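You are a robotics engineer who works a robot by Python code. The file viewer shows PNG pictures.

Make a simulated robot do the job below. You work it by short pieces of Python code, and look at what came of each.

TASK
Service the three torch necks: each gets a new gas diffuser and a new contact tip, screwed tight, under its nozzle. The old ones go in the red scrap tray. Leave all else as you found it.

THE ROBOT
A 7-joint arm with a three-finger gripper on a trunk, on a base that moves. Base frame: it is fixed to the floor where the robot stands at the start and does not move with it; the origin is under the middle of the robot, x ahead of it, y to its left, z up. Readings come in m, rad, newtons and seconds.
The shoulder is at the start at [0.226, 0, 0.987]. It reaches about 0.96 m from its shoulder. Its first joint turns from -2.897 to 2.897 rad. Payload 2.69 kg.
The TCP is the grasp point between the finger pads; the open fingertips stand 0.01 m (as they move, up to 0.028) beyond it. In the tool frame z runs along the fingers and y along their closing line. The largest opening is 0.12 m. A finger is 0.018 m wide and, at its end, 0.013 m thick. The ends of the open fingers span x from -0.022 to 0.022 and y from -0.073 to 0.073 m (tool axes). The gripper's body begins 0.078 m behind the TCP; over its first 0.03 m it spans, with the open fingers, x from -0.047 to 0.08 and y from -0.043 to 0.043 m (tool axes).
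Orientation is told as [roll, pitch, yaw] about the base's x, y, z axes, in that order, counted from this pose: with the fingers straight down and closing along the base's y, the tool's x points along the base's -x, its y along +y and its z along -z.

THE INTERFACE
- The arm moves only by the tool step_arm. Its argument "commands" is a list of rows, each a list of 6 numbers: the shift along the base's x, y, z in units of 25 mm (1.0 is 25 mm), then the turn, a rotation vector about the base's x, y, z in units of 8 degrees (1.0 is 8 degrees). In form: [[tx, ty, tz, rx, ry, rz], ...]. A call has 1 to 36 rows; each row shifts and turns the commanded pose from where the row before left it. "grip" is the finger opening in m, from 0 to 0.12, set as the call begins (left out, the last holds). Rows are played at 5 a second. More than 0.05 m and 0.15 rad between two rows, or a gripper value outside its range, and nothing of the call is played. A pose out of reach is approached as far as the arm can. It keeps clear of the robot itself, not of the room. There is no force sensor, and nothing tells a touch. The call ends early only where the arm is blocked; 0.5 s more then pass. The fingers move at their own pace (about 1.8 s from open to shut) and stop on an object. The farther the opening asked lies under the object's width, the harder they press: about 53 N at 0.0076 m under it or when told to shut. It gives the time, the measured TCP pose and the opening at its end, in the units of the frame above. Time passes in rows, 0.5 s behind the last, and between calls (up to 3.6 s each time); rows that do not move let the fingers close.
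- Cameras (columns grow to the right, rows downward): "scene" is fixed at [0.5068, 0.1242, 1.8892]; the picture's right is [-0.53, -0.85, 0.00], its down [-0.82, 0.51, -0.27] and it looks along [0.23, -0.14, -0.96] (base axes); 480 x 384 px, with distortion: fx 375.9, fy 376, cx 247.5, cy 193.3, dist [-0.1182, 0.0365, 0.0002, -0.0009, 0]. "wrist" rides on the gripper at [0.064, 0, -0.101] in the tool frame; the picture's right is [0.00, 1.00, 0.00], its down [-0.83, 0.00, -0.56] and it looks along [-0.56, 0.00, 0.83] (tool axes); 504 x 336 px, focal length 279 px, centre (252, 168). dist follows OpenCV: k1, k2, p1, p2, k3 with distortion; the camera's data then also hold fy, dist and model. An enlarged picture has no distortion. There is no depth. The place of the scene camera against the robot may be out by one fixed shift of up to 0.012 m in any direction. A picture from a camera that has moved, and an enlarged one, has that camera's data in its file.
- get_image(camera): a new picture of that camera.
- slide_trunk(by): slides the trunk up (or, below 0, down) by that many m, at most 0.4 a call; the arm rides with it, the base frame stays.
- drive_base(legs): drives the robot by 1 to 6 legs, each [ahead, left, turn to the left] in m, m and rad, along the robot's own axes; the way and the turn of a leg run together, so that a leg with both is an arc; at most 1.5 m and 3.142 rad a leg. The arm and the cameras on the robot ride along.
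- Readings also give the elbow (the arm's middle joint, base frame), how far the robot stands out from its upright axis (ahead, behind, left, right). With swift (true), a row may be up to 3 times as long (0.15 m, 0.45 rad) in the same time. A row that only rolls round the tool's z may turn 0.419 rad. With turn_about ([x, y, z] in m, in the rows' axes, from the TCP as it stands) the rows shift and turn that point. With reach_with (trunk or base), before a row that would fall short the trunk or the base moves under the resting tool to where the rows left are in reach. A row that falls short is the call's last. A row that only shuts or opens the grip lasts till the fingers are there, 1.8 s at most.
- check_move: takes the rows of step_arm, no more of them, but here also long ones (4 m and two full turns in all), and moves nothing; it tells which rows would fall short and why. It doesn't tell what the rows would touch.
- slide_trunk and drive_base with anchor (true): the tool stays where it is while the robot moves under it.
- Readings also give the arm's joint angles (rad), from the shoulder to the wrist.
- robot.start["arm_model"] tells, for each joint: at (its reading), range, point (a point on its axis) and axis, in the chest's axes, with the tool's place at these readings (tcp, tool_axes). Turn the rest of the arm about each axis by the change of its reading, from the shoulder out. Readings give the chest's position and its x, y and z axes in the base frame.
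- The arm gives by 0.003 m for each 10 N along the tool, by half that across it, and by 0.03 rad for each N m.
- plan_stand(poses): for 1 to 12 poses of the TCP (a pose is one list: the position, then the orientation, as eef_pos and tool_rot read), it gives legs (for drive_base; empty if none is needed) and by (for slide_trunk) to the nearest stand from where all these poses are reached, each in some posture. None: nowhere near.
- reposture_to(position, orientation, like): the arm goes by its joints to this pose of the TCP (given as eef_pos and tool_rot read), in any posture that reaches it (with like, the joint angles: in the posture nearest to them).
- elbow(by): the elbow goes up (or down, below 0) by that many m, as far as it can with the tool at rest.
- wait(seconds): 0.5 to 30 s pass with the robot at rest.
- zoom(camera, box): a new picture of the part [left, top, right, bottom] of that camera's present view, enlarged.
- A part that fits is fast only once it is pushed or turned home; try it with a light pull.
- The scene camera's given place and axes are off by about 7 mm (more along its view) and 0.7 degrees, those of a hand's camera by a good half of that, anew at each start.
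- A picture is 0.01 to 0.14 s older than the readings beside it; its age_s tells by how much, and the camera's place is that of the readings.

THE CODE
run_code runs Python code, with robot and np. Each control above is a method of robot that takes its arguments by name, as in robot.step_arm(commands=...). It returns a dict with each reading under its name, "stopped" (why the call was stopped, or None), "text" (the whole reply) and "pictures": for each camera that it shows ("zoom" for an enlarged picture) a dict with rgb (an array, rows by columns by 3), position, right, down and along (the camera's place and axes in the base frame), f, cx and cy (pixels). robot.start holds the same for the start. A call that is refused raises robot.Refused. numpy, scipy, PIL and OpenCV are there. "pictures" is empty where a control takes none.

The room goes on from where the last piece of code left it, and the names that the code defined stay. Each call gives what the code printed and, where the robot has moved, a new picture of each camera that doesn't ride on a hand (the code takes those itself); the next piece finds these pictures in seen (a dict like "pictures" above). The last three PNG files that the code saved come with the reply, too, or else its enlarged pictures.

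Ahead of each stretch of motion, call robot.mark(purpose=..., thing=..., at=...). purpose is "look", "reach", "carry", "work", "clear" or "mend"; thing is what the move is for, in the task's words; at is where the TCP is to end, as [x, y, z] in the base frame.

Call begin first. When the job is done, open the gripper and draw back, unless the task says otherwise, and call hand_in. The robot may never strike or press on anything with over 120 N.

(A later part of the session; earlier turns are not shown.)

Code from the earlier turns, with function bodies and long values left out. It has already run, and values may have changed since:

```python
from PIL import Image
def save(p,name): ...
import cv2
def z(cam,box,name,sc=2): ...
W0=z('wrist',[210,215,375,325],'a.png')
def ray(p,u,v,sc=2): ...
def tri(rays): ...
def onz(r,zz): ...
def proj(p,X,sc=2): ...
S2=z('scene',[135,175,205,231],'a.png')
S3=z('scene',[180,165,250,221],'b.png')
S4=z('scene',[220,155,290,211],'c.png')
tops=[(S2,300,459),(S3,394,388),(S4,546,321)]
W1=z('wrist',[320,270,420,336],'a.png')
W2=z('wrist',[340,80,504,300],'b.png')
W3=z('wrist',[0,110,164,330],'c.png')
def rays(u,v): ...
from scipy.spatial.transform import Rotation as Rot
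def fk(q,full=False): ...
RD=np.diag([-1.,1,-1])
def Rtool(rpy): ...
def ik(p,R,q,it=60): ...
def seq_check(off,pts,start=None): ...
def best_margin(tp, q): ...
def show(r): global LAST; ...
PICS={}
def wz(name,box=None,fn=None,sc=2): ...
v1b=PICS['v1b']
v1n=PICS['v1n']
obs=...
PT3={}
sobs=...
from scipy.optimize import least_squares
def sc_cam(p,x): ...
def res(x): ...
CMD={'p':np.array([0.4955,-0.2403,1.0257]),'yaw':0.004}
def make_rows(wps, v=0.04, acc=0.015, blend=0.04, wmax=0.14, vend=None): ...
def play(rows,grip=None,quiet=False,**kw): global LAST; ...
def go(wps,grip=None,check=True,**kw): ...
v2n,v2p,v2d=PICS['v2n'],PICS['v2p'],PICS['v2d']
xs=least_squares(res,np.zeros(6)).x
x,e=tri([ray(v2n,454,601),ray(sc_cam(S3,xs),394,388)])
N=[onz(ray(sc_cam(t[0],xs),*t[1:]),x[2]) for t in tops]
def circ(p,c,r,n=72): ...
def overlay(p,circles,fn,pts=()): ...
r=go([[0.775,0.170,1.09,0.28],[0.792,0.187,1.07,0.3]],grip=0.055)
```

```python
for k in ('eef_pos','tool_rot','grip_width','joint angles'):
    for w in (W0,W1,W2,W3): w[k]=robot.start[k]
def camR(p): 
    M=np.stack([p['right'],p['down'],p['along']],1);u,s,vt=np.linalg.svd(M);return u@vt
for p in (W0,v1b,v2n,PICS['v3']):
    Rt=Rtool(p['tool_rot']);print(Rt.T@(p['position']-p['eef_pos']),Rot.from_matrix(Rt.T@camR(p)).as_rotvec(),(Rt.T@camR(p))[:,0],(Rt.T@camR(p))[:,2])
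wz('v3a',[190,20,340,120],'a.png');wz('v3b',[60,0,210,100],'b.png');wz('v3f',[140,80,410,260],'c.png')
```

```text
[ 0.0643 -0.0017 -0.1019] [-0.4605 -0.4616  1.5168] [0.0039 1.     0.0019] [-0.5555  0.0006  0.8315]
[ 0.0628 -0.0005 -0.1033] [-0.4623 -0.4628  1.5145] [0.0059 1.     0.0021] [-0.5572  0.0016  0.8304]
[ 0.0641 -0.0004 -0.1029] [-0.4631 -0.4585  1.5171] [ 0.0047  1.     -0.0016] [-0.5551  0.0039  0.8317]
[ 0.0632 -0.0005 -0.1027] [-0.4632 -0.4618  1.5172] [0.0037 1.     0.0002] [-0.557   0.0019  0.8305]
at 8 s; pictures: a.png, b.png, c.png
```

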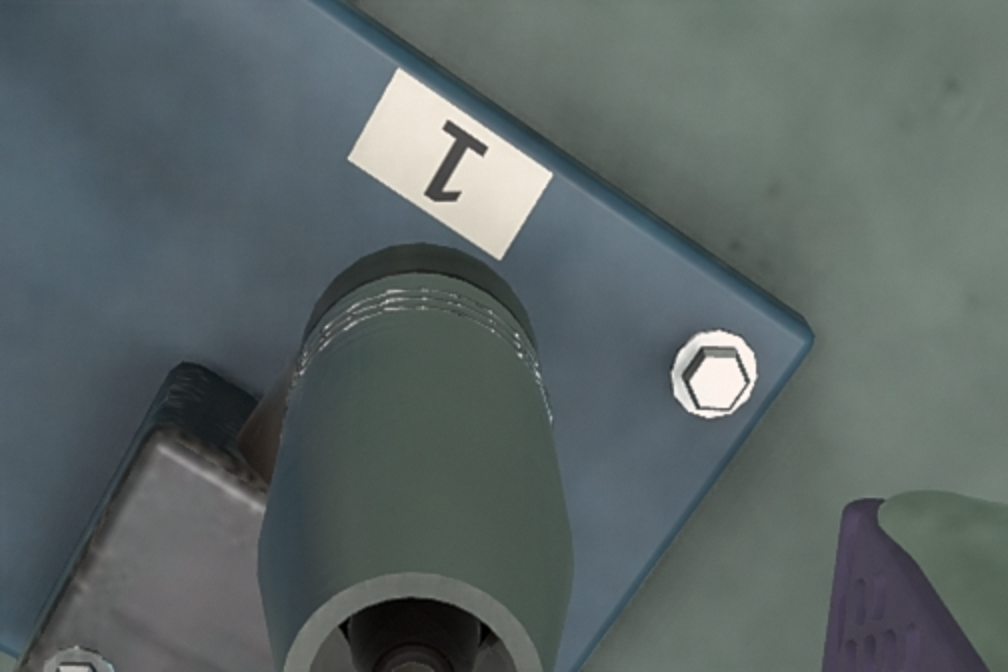

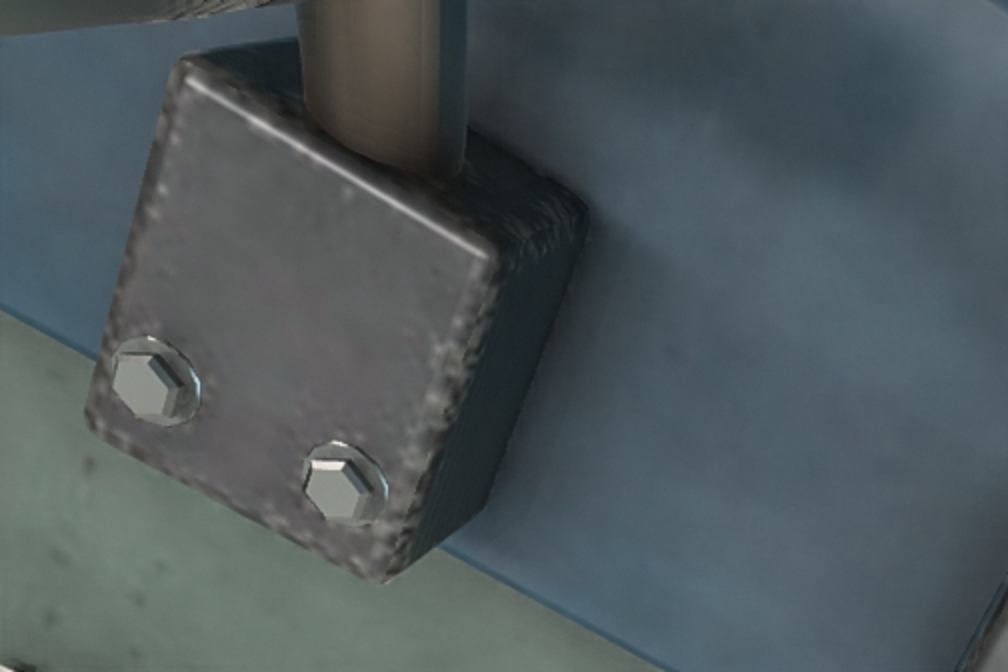

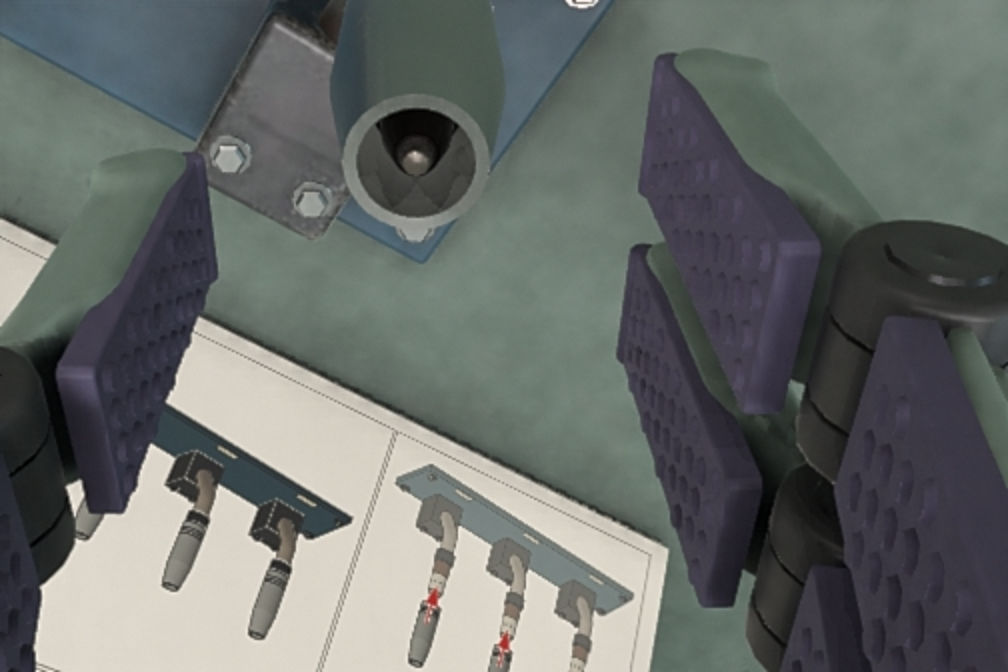

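```python
v3n,v3a,v3b,v3f=[PICS[k] for k in('v3n','v3a','v3b','v3f')]
obs['k2a'].append((v3b,142,386));obs['k2b'].append((v3b,335,490))
obs['k1a']=[(v2n,692,488),(v3n,219,183)];obs['k1b']=[(v2n,781,517),(v3n,343,249)]
obs['n1']=[(v3n,502,186)];obs['n2']=[(v2n,454,601)]
obs['b1f']=[(v3a,718,383)];obs['b1r']=[(v2n,856,473)]
obs['l1a']=[(v3a,398,68)];obs['l1b']=[(v3a,553,174)];obs['l1c']=[(v3a,500,260)];obs['l1d']=[(v3a,347,158)]
obs['l2a']=[(v2p,797,321)];obs['l2b']=[(v2p,892,358)];obs['l2c']=[(v2p,872,402)];obs['l2d']=[(v2p,777,367)]
sobs.update({'k1a':(S2,432,227),'k1b':(S2,302,265),'n1':(S2,300,459),'n2':(S3,394,388),'b1r':(S2,142,332),'l1a':(S2,594,727),'l1c':(S2,440,696),'l1d':(S2,578,657),
'l2a':(S3,569,692),'l2b':(S3,432,732),'l2c':(S3,413,663),'l2d':(S3,549,624)})
for k in('b1f','l1b'):obs.pop(k)
# finger corners: (pic,u,v,x,side)
FING=[(v3n,181,175,0.009,-1),(v3n,204,364,-0.009,-1),(v3n,861,26,0.022,1),(v3n,834,237,0.004,1),(v3n,823,312,-0.004,1),(v3n,802,482,-0.022,1),
(W3,334,85,0.009,-1),(W3,368,194,-0.009,-1),(W2,712,90,0.022,1),(W2,672,212,0.004,1),(W2,658,259,-0.004,1),(W2,626,356,-0.022,1),
(v2p,362,306,0.009,-1),(v2p,394,472,-0.009,-1),(v2n,846,51,-0.004,1),(v2n,812,225,-0.022,1)]
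def vkey(p): return tuple(np.round(p['position'],4))
def xgiven():
    seen_={}
    for p in PICS.values(): seen_[vkey(p)]=p
    ts=[];rs=[]
    for p in seen_.values():
        Rt=Rtool(p['tool_rot']);ts.append(Rt.T@(p['position']-p['eef_pos']));rs.append(Rt.T@camR(p))
    return np.mean(ts,0),Rot.from_matrix(np.array(rs)).mean().as_matrix()
def px(p,Rc,tc,X):
    v=Rc.T@(X-tc)
    return np.array([(p['cx']+p['f']*v[0]/v[2]+0.5)*2-0.5,(p['cy']+p['f']*v[1]/v[2]+0.5)*2-0.5])
def BA(sp=0.0005,sr=0.001,verbose=True):
    global HE,xs,VD,tg,Rg,ZT
    tg,Rg=xgiven()
    views=sorted({vkey(o[0]) for v in obs.values() for o in v});vi={v:i for i,v in enumerate(views)}
    names=list(obs);gw=sorted({round(f[0]['grip_width'],3) for f in FING})
    X0=[PT3[k] if k in PT3 else tri([ray(*o) for o in obs[k]]+([ray(sc_cam(sobs[k][0],xs),*sobs[k][1:])] if k in sobs else []))[0] for k in names]
    nv=len(views)
    x0=np.r_[np.zeros(6),xs,np.zeros(6*nv),np.ravel(X0),np.full(len(gw),0.02)]
    pre={id(o[0]):camR(o[0]) for v in obs.values() for o in v}
    def f(x):
        he=x[:6];s=x[6:12];vd=x[12:12+6*nv].reshape(-1,6);X=x[12+6*nv:12+6*nv+3*len(names)].reshape(-1,3);zt=x[-len(gw):]
        Rh=Rot.from_rotvec(he[3:]).as_matrix();Rv=Rot.from_rotvec(vd[:,3:]).as_matrix();Rs=Rot.from_rotvec(s[3:]).as_matrix()
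        out=[he[:3]/0.004,he[3:]/0.007,s[:3]/0.012,s[3:]/0.012,(vd[:,:3]/sp).ravel(),(vd[:,3:]/sr).ravel()]
        for j,k in enumerate(names):
            for p,u,v in obs[k]:
                i=vi[vkey(p)];Rc=pre[id(p)]
                out.append((px(p,Rv[i]@Rc@Rh,p['position']+Rc@he[:3]+vd[i,:3],X[j])-[u,v])/1.5)
            if k in sobs:
                p,u,v=sobs[k];out.append((px(p,Rs@camR(p),p['position']+s[:3],X[j])-[u,v])/2)
        for p,u,v,xx,sd in FING:
            out.append((px(p,Rg@Rh,tg+Rg@he[:3],np.array([xx,sd*p['grip_width']/2,zt[gw.index(round(p['grip_width'],3))]]))-[u,v])/6)
        out.append([(zt[-1]-0.010)/0.0015])
        return np.concatenate(out)
    s=least_squares(f,x0,x_scale=0.001,loss='soft_l1',f_scale=2);x=s.x
    HE=x[:6];xs=x[6:12];VD={v:x[12+6*i:18+6*i] for v,i in vi.items()};ZT=dict(zip(gw,x[-len(gw):]))
    for j,k in enumerate(names):PT3[k]=x[12+6*nv+3*j:15+6*nv+3*j]
    if verbose:
        C=np.linalg.inv(s.jac.T@s.jac)
        print('cost',s.cost,len(s.fun)-len(x),'HE',HE,'sd',np.sqrt(np.diag(C)[:6]),'\ncam in tool',tg+Rg@HE[:3],'scene',xs,'zt',ZT)
        for v in views:print(v,np.round(VD[v]*1000,1))
        print('finger res',np.round(s.fun[-1-2*len(FING):-1]*6))
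    return s
s=BA()
for k,v in PT3.items():print(k,v)
```

```text
cost 28.397772017885103 111 HE [ 0.0007 -0.0042  0.0069  0.0011 -0.0049 -0.0013] sd [0.0005 0.001  0.0014 0.0036 0.0035 0.0018] 
cam in tool [ 0.0633 -0.     -0.0947] scene [-0.0048 -0.0064  0.0096 -0.0092 -0.0002  0.0023] zt {0.055: np.float64(0.02542455310519169), 0.08: np.float64(0.02237838968831596), 0.12: np.float64(0.009196860808936658)}
(np.float64(0.2831), np.float64(-0.2923), np.float64(1.0833)) [ 0.4 -0.  -0.  -0.1 -0.3 -0.7]
(np.float64(0.4318), np.float64(-0.2411), np.float64(1.1288)) [-0.9  0.1 -0.3  0.5  1.1 -0. ]
(np.float64(0.5756), np.float64(0.0216), np.float64(1.191)) [ 0.7 -0.2  0.8 -0.9 -1.3  0.8]
(np.float64(0.731), np.float64(0.168), np.float64(1.1732)) [-0.3  0.1 -0.3  0.3  0.5  0. ]
finger res [ 1.  1.  0. -2. -0.  0. -1. -3. -1.  4. -2.  2. -0. -2. -0. -2.  1. -1.  1. -1. -1.  0. -1. -0.  2.  2. -1. -3. -0.  3.  1. -1.]
dA [ 0.6258 -0.2895  0.8597]
dB [ 0.6405 -0.2497  0.8598]
dC [ 0.6552 -0.1963  0.8596]
tA [ 0.5771 -0.2902  0.8659]
tB [ 0.5909 -0.2365  0.8657]
tC [ 0.6043 -0.1831  0.8659]
c1 [ 0.5405 -0.3118  0.8336]
c2 [ 0.6568 -0.3416  0.8342]
c4 [ 0.5829 -0.1464  0.8336]
b3f [ 0.7084 -0.1192  0.8363]
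l3a [ 0.7079 -0.0752  0.8307]
l3b [ 0.715  -0.046   0.8308]
l3c [ 0.7305 -0.0499  0.8312]
l3d [ 0.7234 -0.0792  0.8309]
b3r [ 0.8055 -0.1446  0.8343]
k2a [0.839  0.0264 0.8785]
k2b [0.8463 0.0533 0.8778]
k1a [0.8716 0.1522 0.8781]
k1b [0.8782 0.1793 0.8785]
n1 [0.7966 0.1885 1.0132]
n2 [0.7613 0.0614 1.0223]
b1r [0.8987 0.2185 0.8354]
l1a [0.7724 0.1769 0.8319]
l1c [0.7946 0.2016 0.835 ]
l1d [0.7882 0.1728 0.8291]
l2a [0.7404 0.0507 0.8304]
l2b [0.7481 0.08   0.8301]
l2c [0.7625 0.0763 0.8324]
l2d [0.7549 0.047  0.8325]
at 8 s; pictures: none, as the robot has not moved
```

```python
from scipy.ndimage import map_coordinates, gaussian_filter
def cal(p):
    q=dict(p);Rc=camR(p);vd=VD.get(vkey(p),np.zeros(6))
    R=Rot.from_rotvec(vd[3:]).as_matrix()@Rc@Rot.from_rotvec(HE[3:]).as_matrix()
    q['position']=p['position']+Rc@HE[:3]+vd[:3];q['right'],q['down'],q['along']=R[:,0],R[:,1],R[:,2];return q
def intool(p):
    q=dict(p);R=Rg@Rot.from_rotvec(HE[3:]).as_matrix()
    q['position']=tg+Rg@HE[:3];q['right'],q['down'],q['along']=R[:,0],R[:,1],R[:,2];return q
def projN(p,X):
    v=np.atleast_2d(X)-p['position'];zc=v@p['along']
    return np.stack([(p['cx']+p['f']*(v@p['right'])/zc+0.5)*2-0.5,(p['cy']+p['f']*(v@p['down'])/zc+0.5)*2-0.5],1)
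def edges(p,c,r,ang=None,w=8,pol=0):
    a=np.radians(np.arange(0,360,5) if ang is None else np.array(ang))
    E=np.stack([np.cos(a),np.sin(a),0*a],1);P=projN(p,c+r*E)
    T=projN(p,c+r*np.stack([np.cos(a+1e-3),np.sin(a+1e-3),0*a],1))-P;Nn=np.stack([T[:,1],-T[:,0]],1);Nn/=np.linalg.norm(Nn,axis=1)[:,None]
    Nn*=np.sign(np.sum(Nn*(P-projN(p,c)),1))[:,None]
    s=np.arange(-w,w+0.01,0.5);Q=P[:,None]+s[None,:,None]*Nn[:,None];Q=(Q+0.5)/2-0.5
    im=gaussian_filter(p['rgb'].astype(float),(0.6,0.6,0))
    I=np.stack([map_coordinates(im[...,k],[Q[...,1],Q[...,0]],order=3,mode='nearest') for k in range(3)],-1)
    g=np.gradient(I,axis=1);G=np.linalg.norm(g,axis=2) if pol==0 else pol*g.sum(2)
    j=G[:,1:-1].argmax(1)+1;ok=G[np.arange(len(a)),j]>0.8
    return (P+s[j][:,None]*Nn)[ok]
def cres(p,pts,c,r):
    u=(pts+0.5)/2-0.5;d=p['along']+np.outer((u[:,0]-p['cx'])/p['f'],p['right'])+np.outer((u[:,1]-p['cy'])/p['f'],p['down'])
    X=p['position']+d*((c[2]-p['position'][2])/d[:,2])[:,None]
    return np.linalg.norm(X[:,:2]-c[:2],axis=1)-r
def fitc(p,c,r,fix='r',ang=None,w=10,pol=0,it=3):
    c=np.array(c,float)
    for k in range(it):
        pts=edges(p,c,r,ang,w if k==0 else 4,pol)
        if fix=='r':
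            s=least_squares(lambda x:cres(p,pts,x,r)*1e4,c,loss='cauchy',x_scale=1e-3);c=s.x
        elif fix=='z':
            s=least_squares(lambda x:cres(p,pts,np.r_[x[:2],c[2]],x[2])*1e4,np.r_[c[:2],r],loss='cauchy',x_scale=1e-3);c=np.r_[s.x[:2],c[2]];r=s.x[2]
        else:
            s=least_squares(lambda x:cres(p,pts,np.r_[x,c[2]],r)*1e4,c[:2],loss='cauchy',x_scale=1e-3);c=np.r_[s.x,c[2]]
    return c,r,round(float(np.median(np.abs(s.fun)))/10,3)
c2,r2,e=fitc(cal(v2n),PT3['n2'],0.0108,'z',w=6);print(c2,r2,e)
c1,r1,e=fitc(cal(v3n),onz(ray(cal(v3n),502,186),1.0223),0.0108,'z',w=8);print(c1,r1,e)
for S,u,v in tops:
    q=sc_cam(S,xs);print(fitc(q,onz(ray(q,u,v),1.0223),0.0106,'z',w=6,pol=-1))
overlay(cal(v3n),[(c1,r1),(c1-[0,0,.03],0.015)],'a.png');overlay(cal(v3a),[(c1,r1),(c1-[0,0,.03],0.015),(c1-[0,0,.084],0.015),(c1-[0,0,.099],0.015)],'b.png')
```

```text
[0.7618 0.0613 1.0223] 0.01090092668482581 0.003
[0.7932 0.1873 1.0223] 0.01089020464674622 0.005
(array([0.7938, 0.1876, 1.0223]), np.float64(0.010828770221094575), 0.025)
(array([0.7613, 0.0614, 1.0223]), np.float64(0.010858580786016479), 0.035)
(array([ 0.7288, -0.065 ,  1.0223]), np.float64(0.010846679290054487), 0.039)
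at 8 s; pictures: a.png, b.png
```

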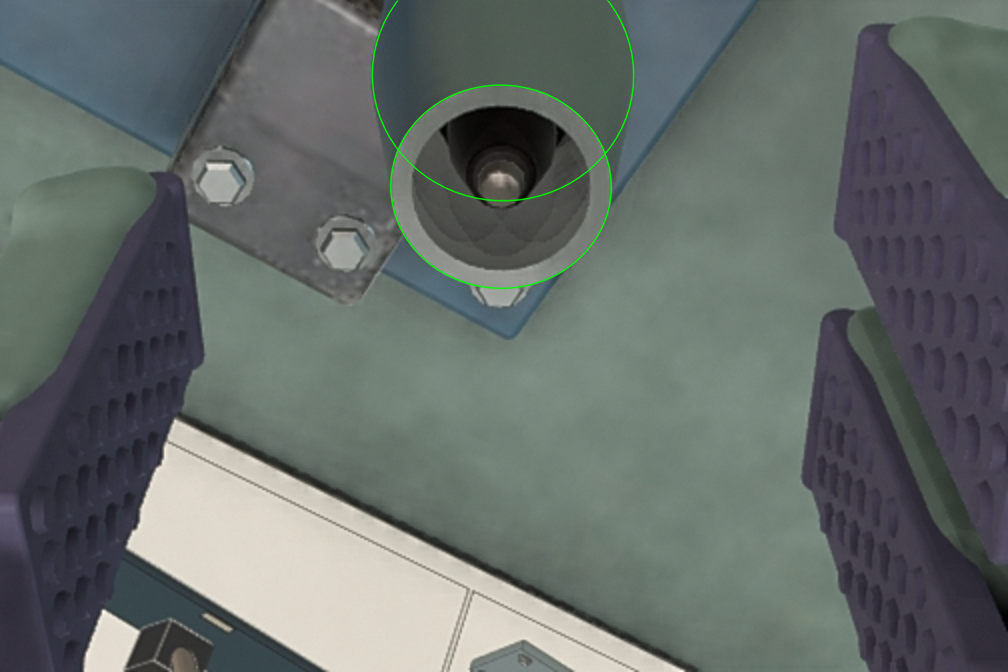

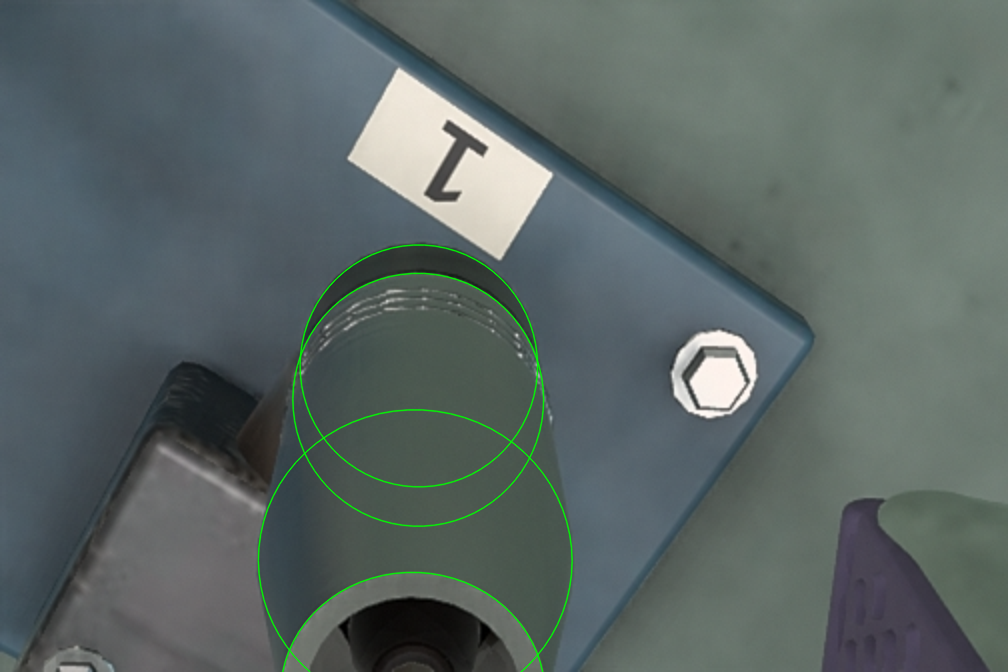

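```python
obs['n1']=[(v3n,*proj(cal(v3n),c1))];PT3['n1']=c1
def toolpose(p):
    Rc=camR(p);Rt=Rc@Rg.T
    return p['position']-Rt@tg,Rt
def tp(p):
    t,R=toolpose(p);e=Rot.from_matrix(R@RD.T).as_euler('xyz');return t,e
print(tp(v3n),CMD)
print('block bottom',[ (h,proj(cal(W0),PT3['c1']-[0,0,h])) for h in (0.014,0.016,0.018,0.02)])
print('plate',[ (h,proj(cal(W1),onz(ray(cal(W1),385,305),0.831)-[0,0,h])) for h in (0.008,0.01,0.012,0.014,0.016)])
robot.mark(purpose='reach',thing='nozzle of torch neck 1',at=[0.7935,0.1873,0.985])
r=go([[0.7938,0.1873,1.04,0.3],[0.7938,0.1873,0.985,0.3]],grip=0.048,v=0.03,acc=0.01)
p=wz('v4',None,'a.png');print(tp(p))
wz('v4n',[132,100,372,260],'b.png')
```

```text
(array([0.7911, 0.1875, 1.0702]), array([-0.0005,  0.0041,  0.3022])) {'p': array([0.792, 0.187, 1.07 ]), 'yaw': np.float64(0.30000000000000004)}
block bottom [(0.014, array([162.6157,  57.4787])), (0.016, array([163.1026,  50.565 ])), (0.018, array([163.585 ,  43.7155])), (0.02, array([164.063 ,  36.9292]))]
plate [(0.008, array([368.8153, 255.7713])), (0.01, array([364.8465, 243.6996])), (0.012, array([360.908 , 231.7199])), (0.014, array([356.9994, 219.8311])), (0.016, array([353.1203, 208.0323]))]
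t 9.0 cmd [0.7938 0.1873 0.985 ] 0.3 err mm [-1.2 -0.9  0.4] rp [-0.001, 0.003] dyaw 0.003 grip 0.0482 q [-1.304, 1.843, 1.264, 1.881, 1.21, 1.768, 2.185]
(array([0.7915, 0.1872, 0.9855]), array([-0.0007,  0.0027,  0.3041]))
at 9 s; pictures: scene, a.png, b.png
```

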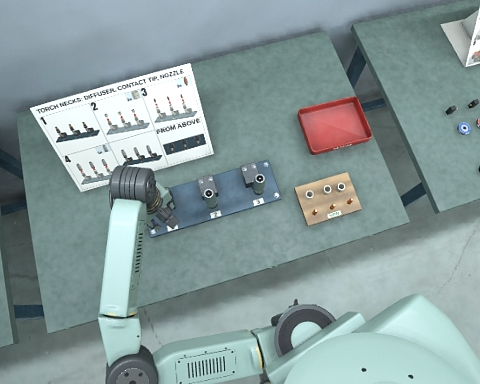

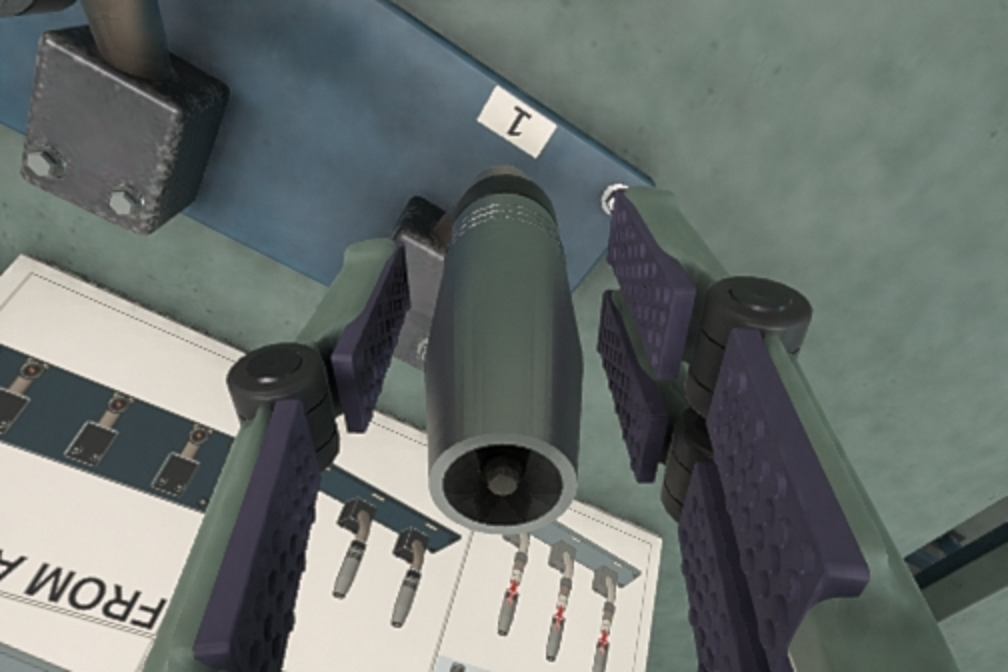

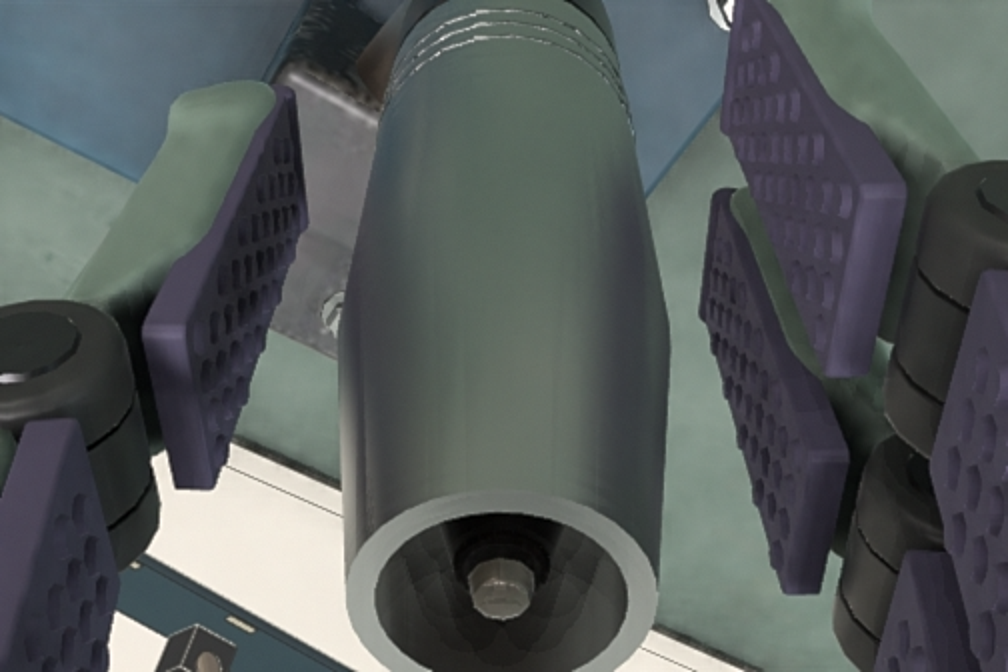

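```python
p=wz('v4t',[192,200,312,280])
c,r_,e=fitc(cal(p),c1,0.0109,'r',w=25);print(c,r_,e)
t,R=toolpose(p);print('in tool',R.T@(c-t))
a=wz('v4a',[225,30,330,110],'a.png');b=wz('v4b',[0,40,120,120],'b.png')
overlay(cal(p),[(c,r_)],'c.png')
```

```text
[0.7944 0.1871 1.0213] 0.0109 0.087
in tool [-0.0027 -0.001  -0.0358]
at 9 s; pictures: a.png, b.png, c.png
```

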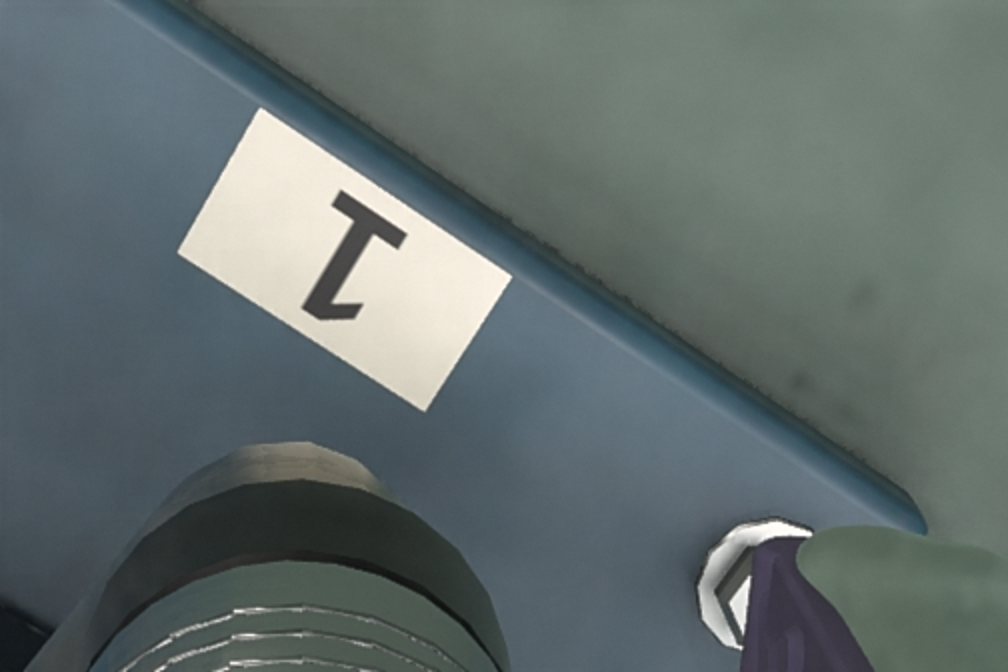

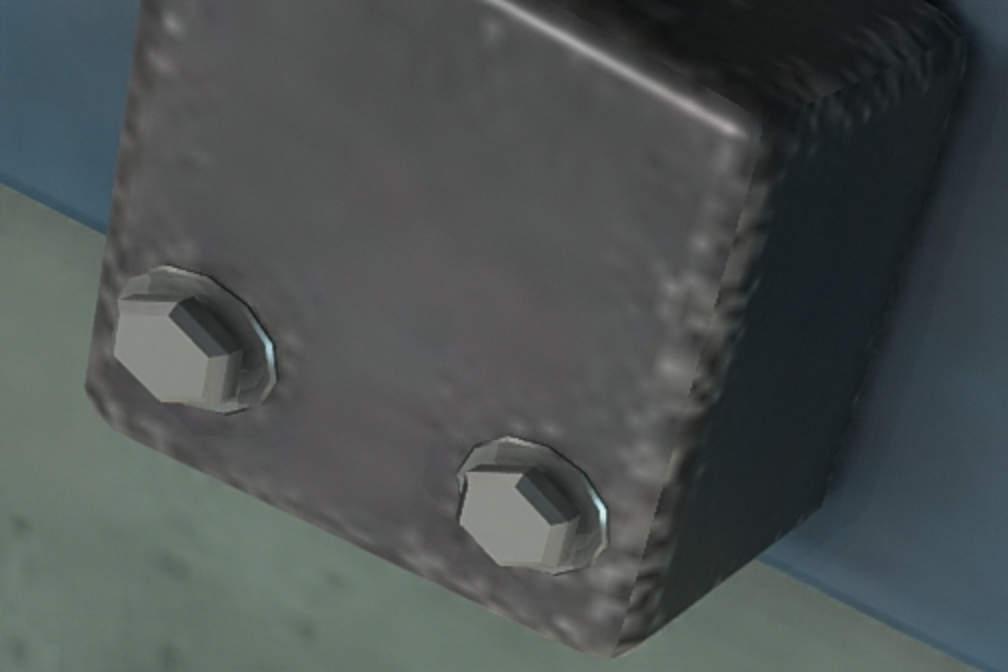

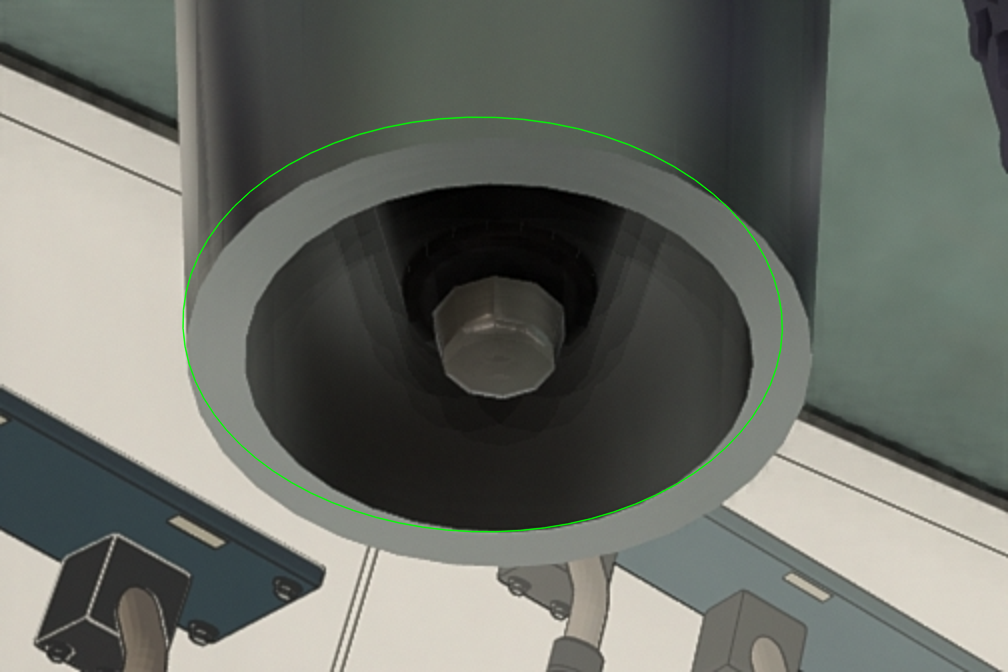

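```python
def fitm(p,pts,r,z0,refine=True,ang=None,pol=0):
    pts=np.array(pts,float);c=onz(ray(p,*pts.mean(0)),z0)
    c=least_squares(lambda x:cres(p,pts,x,r)*1e4,c,x_scale=1e-3).x
    if refine:return fitc(p,c,r,'r',w=5,ang=ang,pol=pol)
    return c,r,0
v4t=PICS['v4t']
c,r_,e=fitm(cal(v4t),[(187,355),(812,355),(500,142),(500,565)],0.0109,1.022);print(c,e)
print(fitc(cal(v4t),c,0.00885,'z',w=8))
print('tool',fitm(intool(v4t),[(187,355),(812,355),(500,142),(500,565)],0.0109,-0.037))
obs['n1'].append((v4t,*proj(cal(v4t),c)))
v4a,v4b=PICS['v4a'],PICS['v4b']
obs['l1a'].append((v4a,261,107));obs['l1b']=[(v3a,553,174),(v4a,513,277)];obs['l1c'].append((v4a,426,412));obs['l1d'].append((v4a,177,252))
obs['k2a'].append((v4b,161,351));obs['k2b'].append((v4b,504,521))
FING+=[(PICS['v4n'],293,88,0.009,-1),(PICS['v4n'],309,226,-0.009,-1),(PICS['v4n'],720,126,0.004,1),(PICS['v4n'],714,190,-0.004,1),(PICS['v4n'],698,316,-0.022,1)]
s=BA()
for k in ('n1','n2','l1a','l1b','l2a','l3a','c1','c4'):print(k,PT3[k])
print('tool',fitm(intool(v4t),[(187,355),(812,355),(500,142),(500,565)],0.0109,-0.037))
```

```text
[0.7925 0.1871 1.0243] 0.02
(array([0.7925, 0.1871, 1.0243]), np.float64(0.008855881459841609), 0.001)
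tool (array([-0.0008, -0.0004, -0.0388]), 0.0109, 0.023)
cost 34.249747086578985 133 HE [ 0.0002 -0.0041  0.007   0.001  -0.0029 -0.0004] sd [0.0004 0.001  0.0014 0.0029 0.0028 0.0017] 
cam in tool [ 0.0633 -0.0004 -0.0947] scene [-0.0059 -0.0098  0.009  -0.0063 -0.0013  0.0036] zt {0.048: np.float64(0.026575946662031075), 0.055: np.float64(0.025443344502766193), 0.08: np.float64(0.022385115653290846), 0.12: np.float64(0.009193387480312832)}
(np.float64(0.2831), np.float64(-0.2923), np.float64(1.0833)) [ 0.4  0.1 -0.   0.1 -0.4 -0.7]
(np.float64(0.4318), np.float64(-0.2411), np.float64(1.1288)) [-0.8  0.1 -0.2  0.6  1.   0.2]
(np.float64(0.5756), np.float64(0.0216), np.float64(1.191)) [ 0.7 -0.3  1.2 -1.1 -1.4  0.9]
(np.float64(0.731), np.float64(0.168), np.float64(1.1732)) [-0.5 -0.   0.3 -0.3  0.6  0.1]
(np.float64(0.7313), np.float64(0.1675), np.float64(1.0884)) [ 0.2  0.1 -1.2  0.5  0.  -0.4]
finger res [ 1.  1.  0. -2. -0.  0. -1. -3. -1.  4. -2.  1. -1. -1. -0. -2.  1. -1.  1. -1. -1.  0. -1. -0.  2.  2. -1. -3. -0.  3.  1. -2.  1. -2. -1. -1.  1.  3. -0.
  0.  1. -1.]
n1 [0.793 0.187 1.023]
n2 [0.7607 0.061  1.0234]
l1a [0.7722 0.1769 0.8317]
l1b [0.7799 0.2061 0.8301]
l2a [0.7401 0.0508 0.8318]
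l3a [ 0.7078 -0.075   0.8313]
c1 [ 0.5409 -0.3115  0.8333]
c4 [ 0.5831 -0.1461  0.834 ]
tool (array([-0.0007, -0.0005, -0.0388]), 0.0109, 0.021)
at 9 s; pictures: none, as the robot has not moved
```

```python
robot.mark(purpose='work',thing='nozzle of torch neck 1',at=[0.7943,0.1872,0.997])
r=play([[0,0,0,0,0,0]],grip=0.02)
p=wz('v5t',[192,200,312,280]);print(tp(p))
print('tool',fitc(intool(p),[0,0,-0.0388],0.0109,'r',w=25,pol=0))
r=play([[0,0,0.12,0,0,0]]*4)
p=wz('v6t',[192,200,312,280],'a.png');print(tp(p))
wz('v6',None,'b.png')
```

```text
t 10.5 cmd [0.7938 0.1873 0.985 ] 0.3 err mm [-0.6 -1.1 -0.2] rp [-0.004, -0.001] dyaw 0.003 grip 0.0288 q [-1.304, 1.841, 1.262, 1.885, 1.208, 1.765, 2.183]
(array([0.792 , 0.1849, 0.9849]), array([-0.0035,  0.0009,  0.303 ]))
tool (array([-0.0008,  0.0005, -0.0388]), 0.0109, 0.025)
t 11.6 cmd [0.7938 0.1873 0.997 ] 0.3 err mm [-0.9 -1.8 -2.1] rp [-0.005, 0.003] dyaw 0.001 grip 0.0288 q [-1.3, 1.854, 1.248, 1.868, 1.192, 1.78, 2.19]
(array([0.7899, 0.1862, 0.9944]), array([-0.0033,  0.0029,  0.3002]))
at 12 s; pictures: scene, a.png, b.png
```

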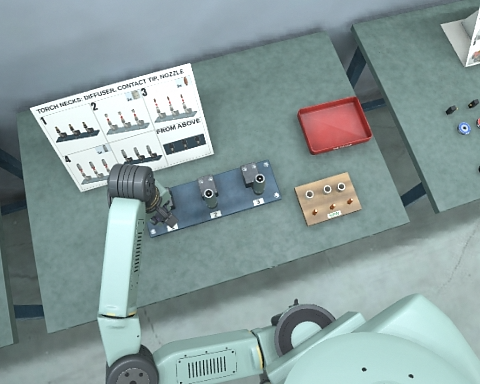

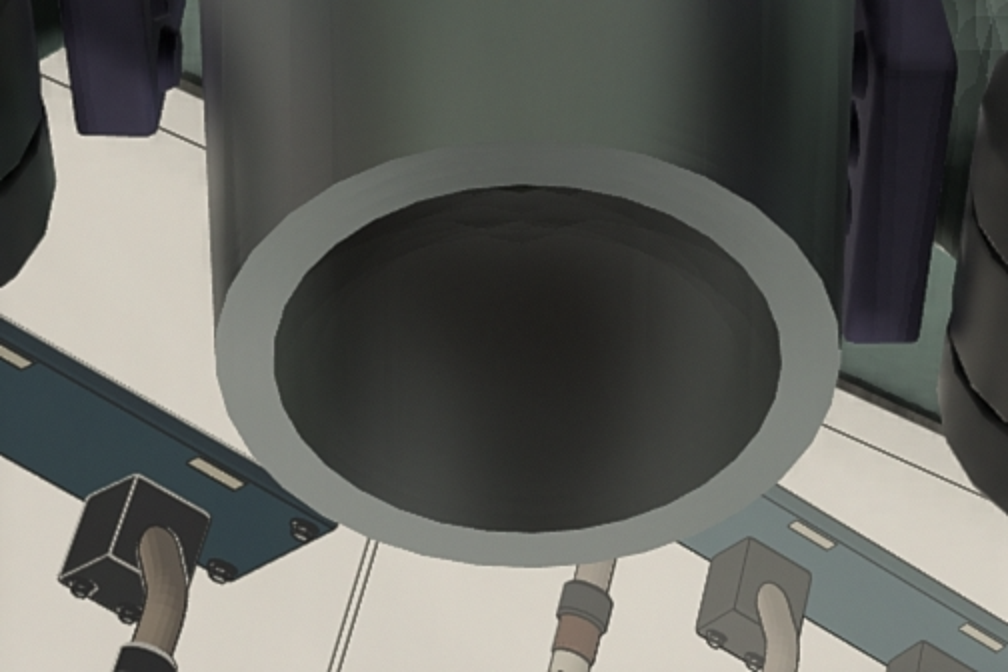

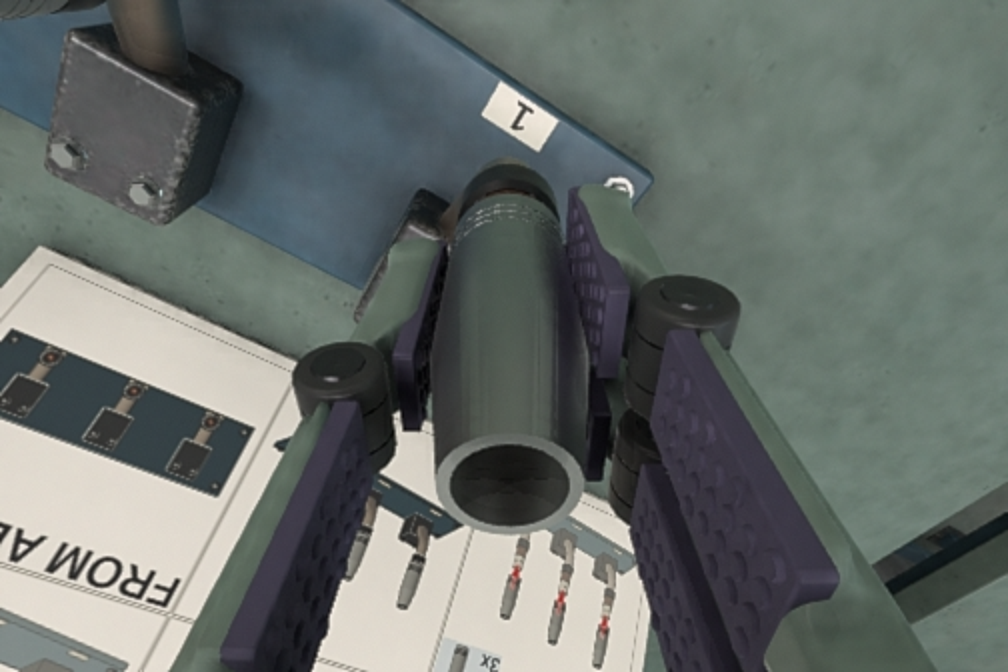

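```python
q=cal(v2d);top=onz(ray(q,661,606),0.834);print([(h,proj(q,top-[0,0,h])) for h in (0.012,0.014,0.015,0.016)])
robot.mark(purpose='work',thing='nozzle of torch neck 1',at=[0.7938,0.1873,1.085])
r=go([[0.7938,0.1873,1.083,0.3]],v=0.03,acc=0.01)
p=wz('v7',None,'a.png');print(tp(p))
robot.mark(purpose='carry',thing='nozzle of torch neck 1',at=[0.688,0.215,0.865])
r=go([[0.69,0.215,1.085,0.3],[0.688,0.215,0.872,0.3]],v=0.04,acc=0.012,blend=0.05)
p=wz('v8',None,'b.png');print(tp(p))
```

```text
[(0.012, array([702.4959, 584.6325])), (0.014, array([709.1845, 581.1883])), (0.015, array([712.5053, 579.4783])), (0.016, array([715.8106, 577.7762]))]
t 13.1 cmd [0.7938 0.1873 1.083 ] 0.3 err mm [-0.1 -3.2 -0.5] rp [0.001, 0.003] dyaw 0.002 grip 0.0288 q [-1.262, 1.979, 1.148, 1.7, 1.084, 1.899, 2.234]
(array([0.7933, 0.1847, 1.0819]), array([-0.0001,  0.0022,  0.2998]))
t 16.1 cmd [0.688 0.215 0.872] 0.3 err mm [ 0.7 -2.1  1. ] rp [0.001, 0.003] dyaw 0.002 grip 0.0288 q [-1.628, 1.712, 1.401, 2.283, 1.353, 1.607, 2.175]
(array([0.6876, 0.2128, 0.8735]), array([0.0012, 0.0033, 0.3002]))
at 16 s; pictures: scene, a.png, b.png
```

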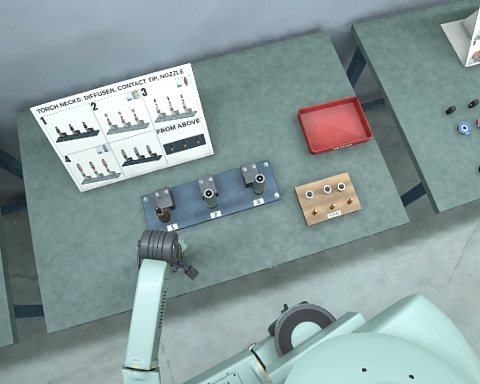

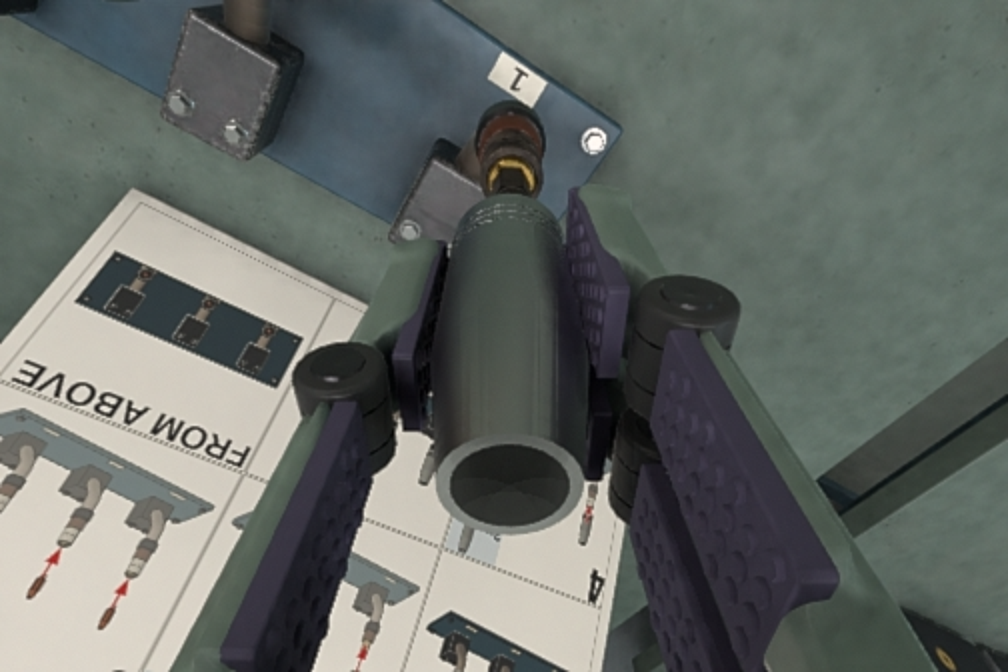

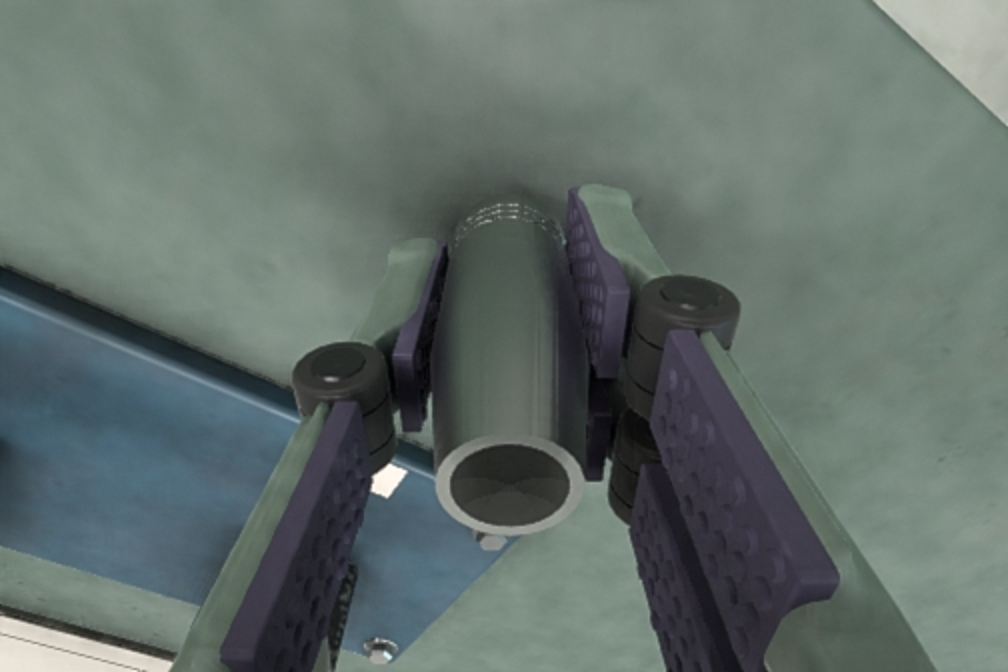

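```python
r=play([[0,0,-0.16,0,0,0],[0,0,-0.14,0,0,0],[0,0,-0.11,0,0,0]])
p=wz('v9t',[192,200,312,280]);print(tp(p),r['text'])
print('tool',fitc(intool(p),[-0.0008,0.0005,-0.0388],0.0109,'r',w=12,pol=0))
SN1=z('scene',[137,190,187,230],'a.png')
```

```text
t 17.1 cmd [0.688  0.215  0.8618] 0.3 err mm [-1.2 -0.9  0.9] rp [0.001, 0.001] dyaw 0.002 grip 0.0288 q [-1.635, 1.698, 1.428, 2.288, 1.381, 1.595, 2.18]
(array([0.6864, 0.2155, 0.8625]), array([0.0019, 0.0021, 0.3026])) t: 17.1
eef_pos: [0.6868, 0.2141, 0.8626]
tool_rot: [0.001, 0.001, 0.302]
grip_width: 0.0288
joint angles: [-1.635, 1.698, 1.428, 2.288, 1.381, 1.595, 2.18]
elbow: [0.3817, 0.4071, 1.0807]
joints allow a turn about the tool's z of: [0.873, -2.618]
trunk travel left (down, up): [-0.608, 0.005]
robot x, y, heading: [0.1433, 0.0483, -0.0]
stands out: [0.593, 0.306, 0.429, 0.306]
chest position: [0.2723, 0.0501, 1.0327]
chest axes: [[1.0, 0.004, 0.0], [-0.004, 1.0, 0.0], [0.0, 0.0, 1.0]]
tool (array([-0.0007,  0.0005, -0.0389]), 0.0109, 0.02)
at 17 s; pictures: scene, a.png
```

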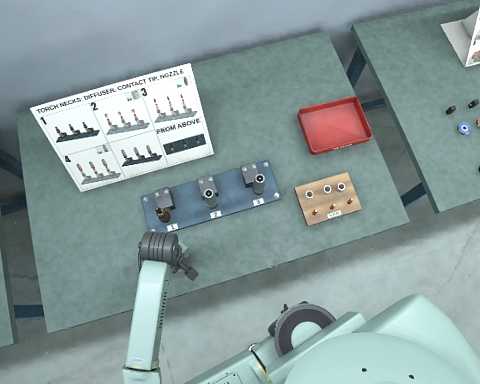

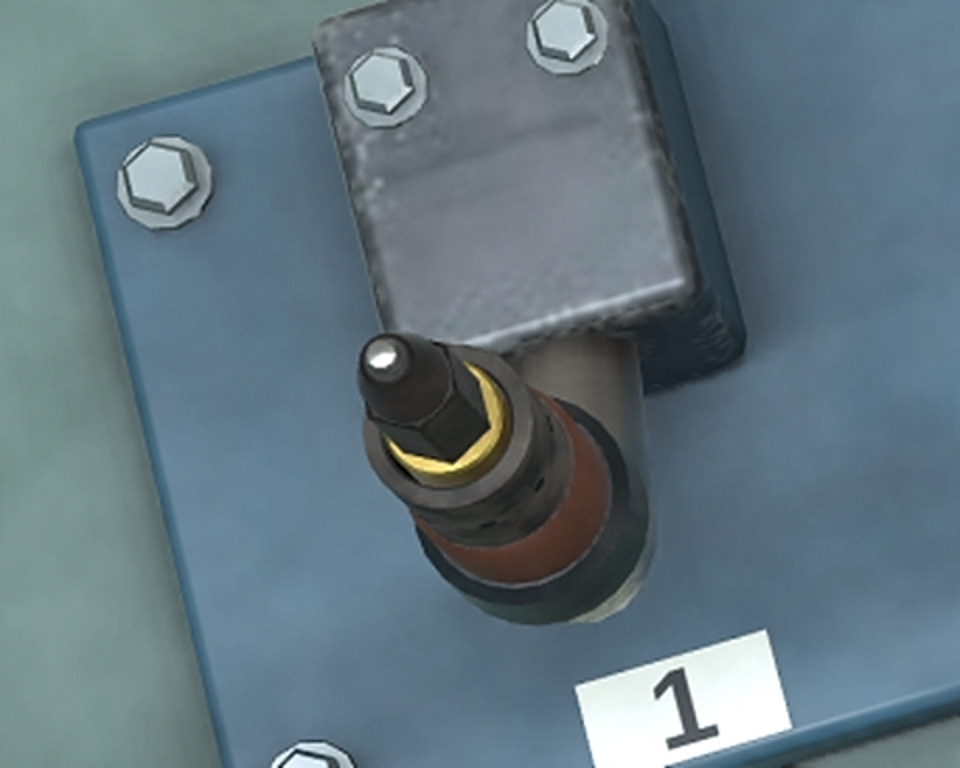

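```python
v9a=wz('v9a',[202,75,312,148],'a.png');v9b=wz('v9b',[0,115,165,225],'b.png');v9c=wz('v9c',[150,225,300,336],'c.png')
```

```text
at 17 s; pictures: a.png, b.png, c.png
```

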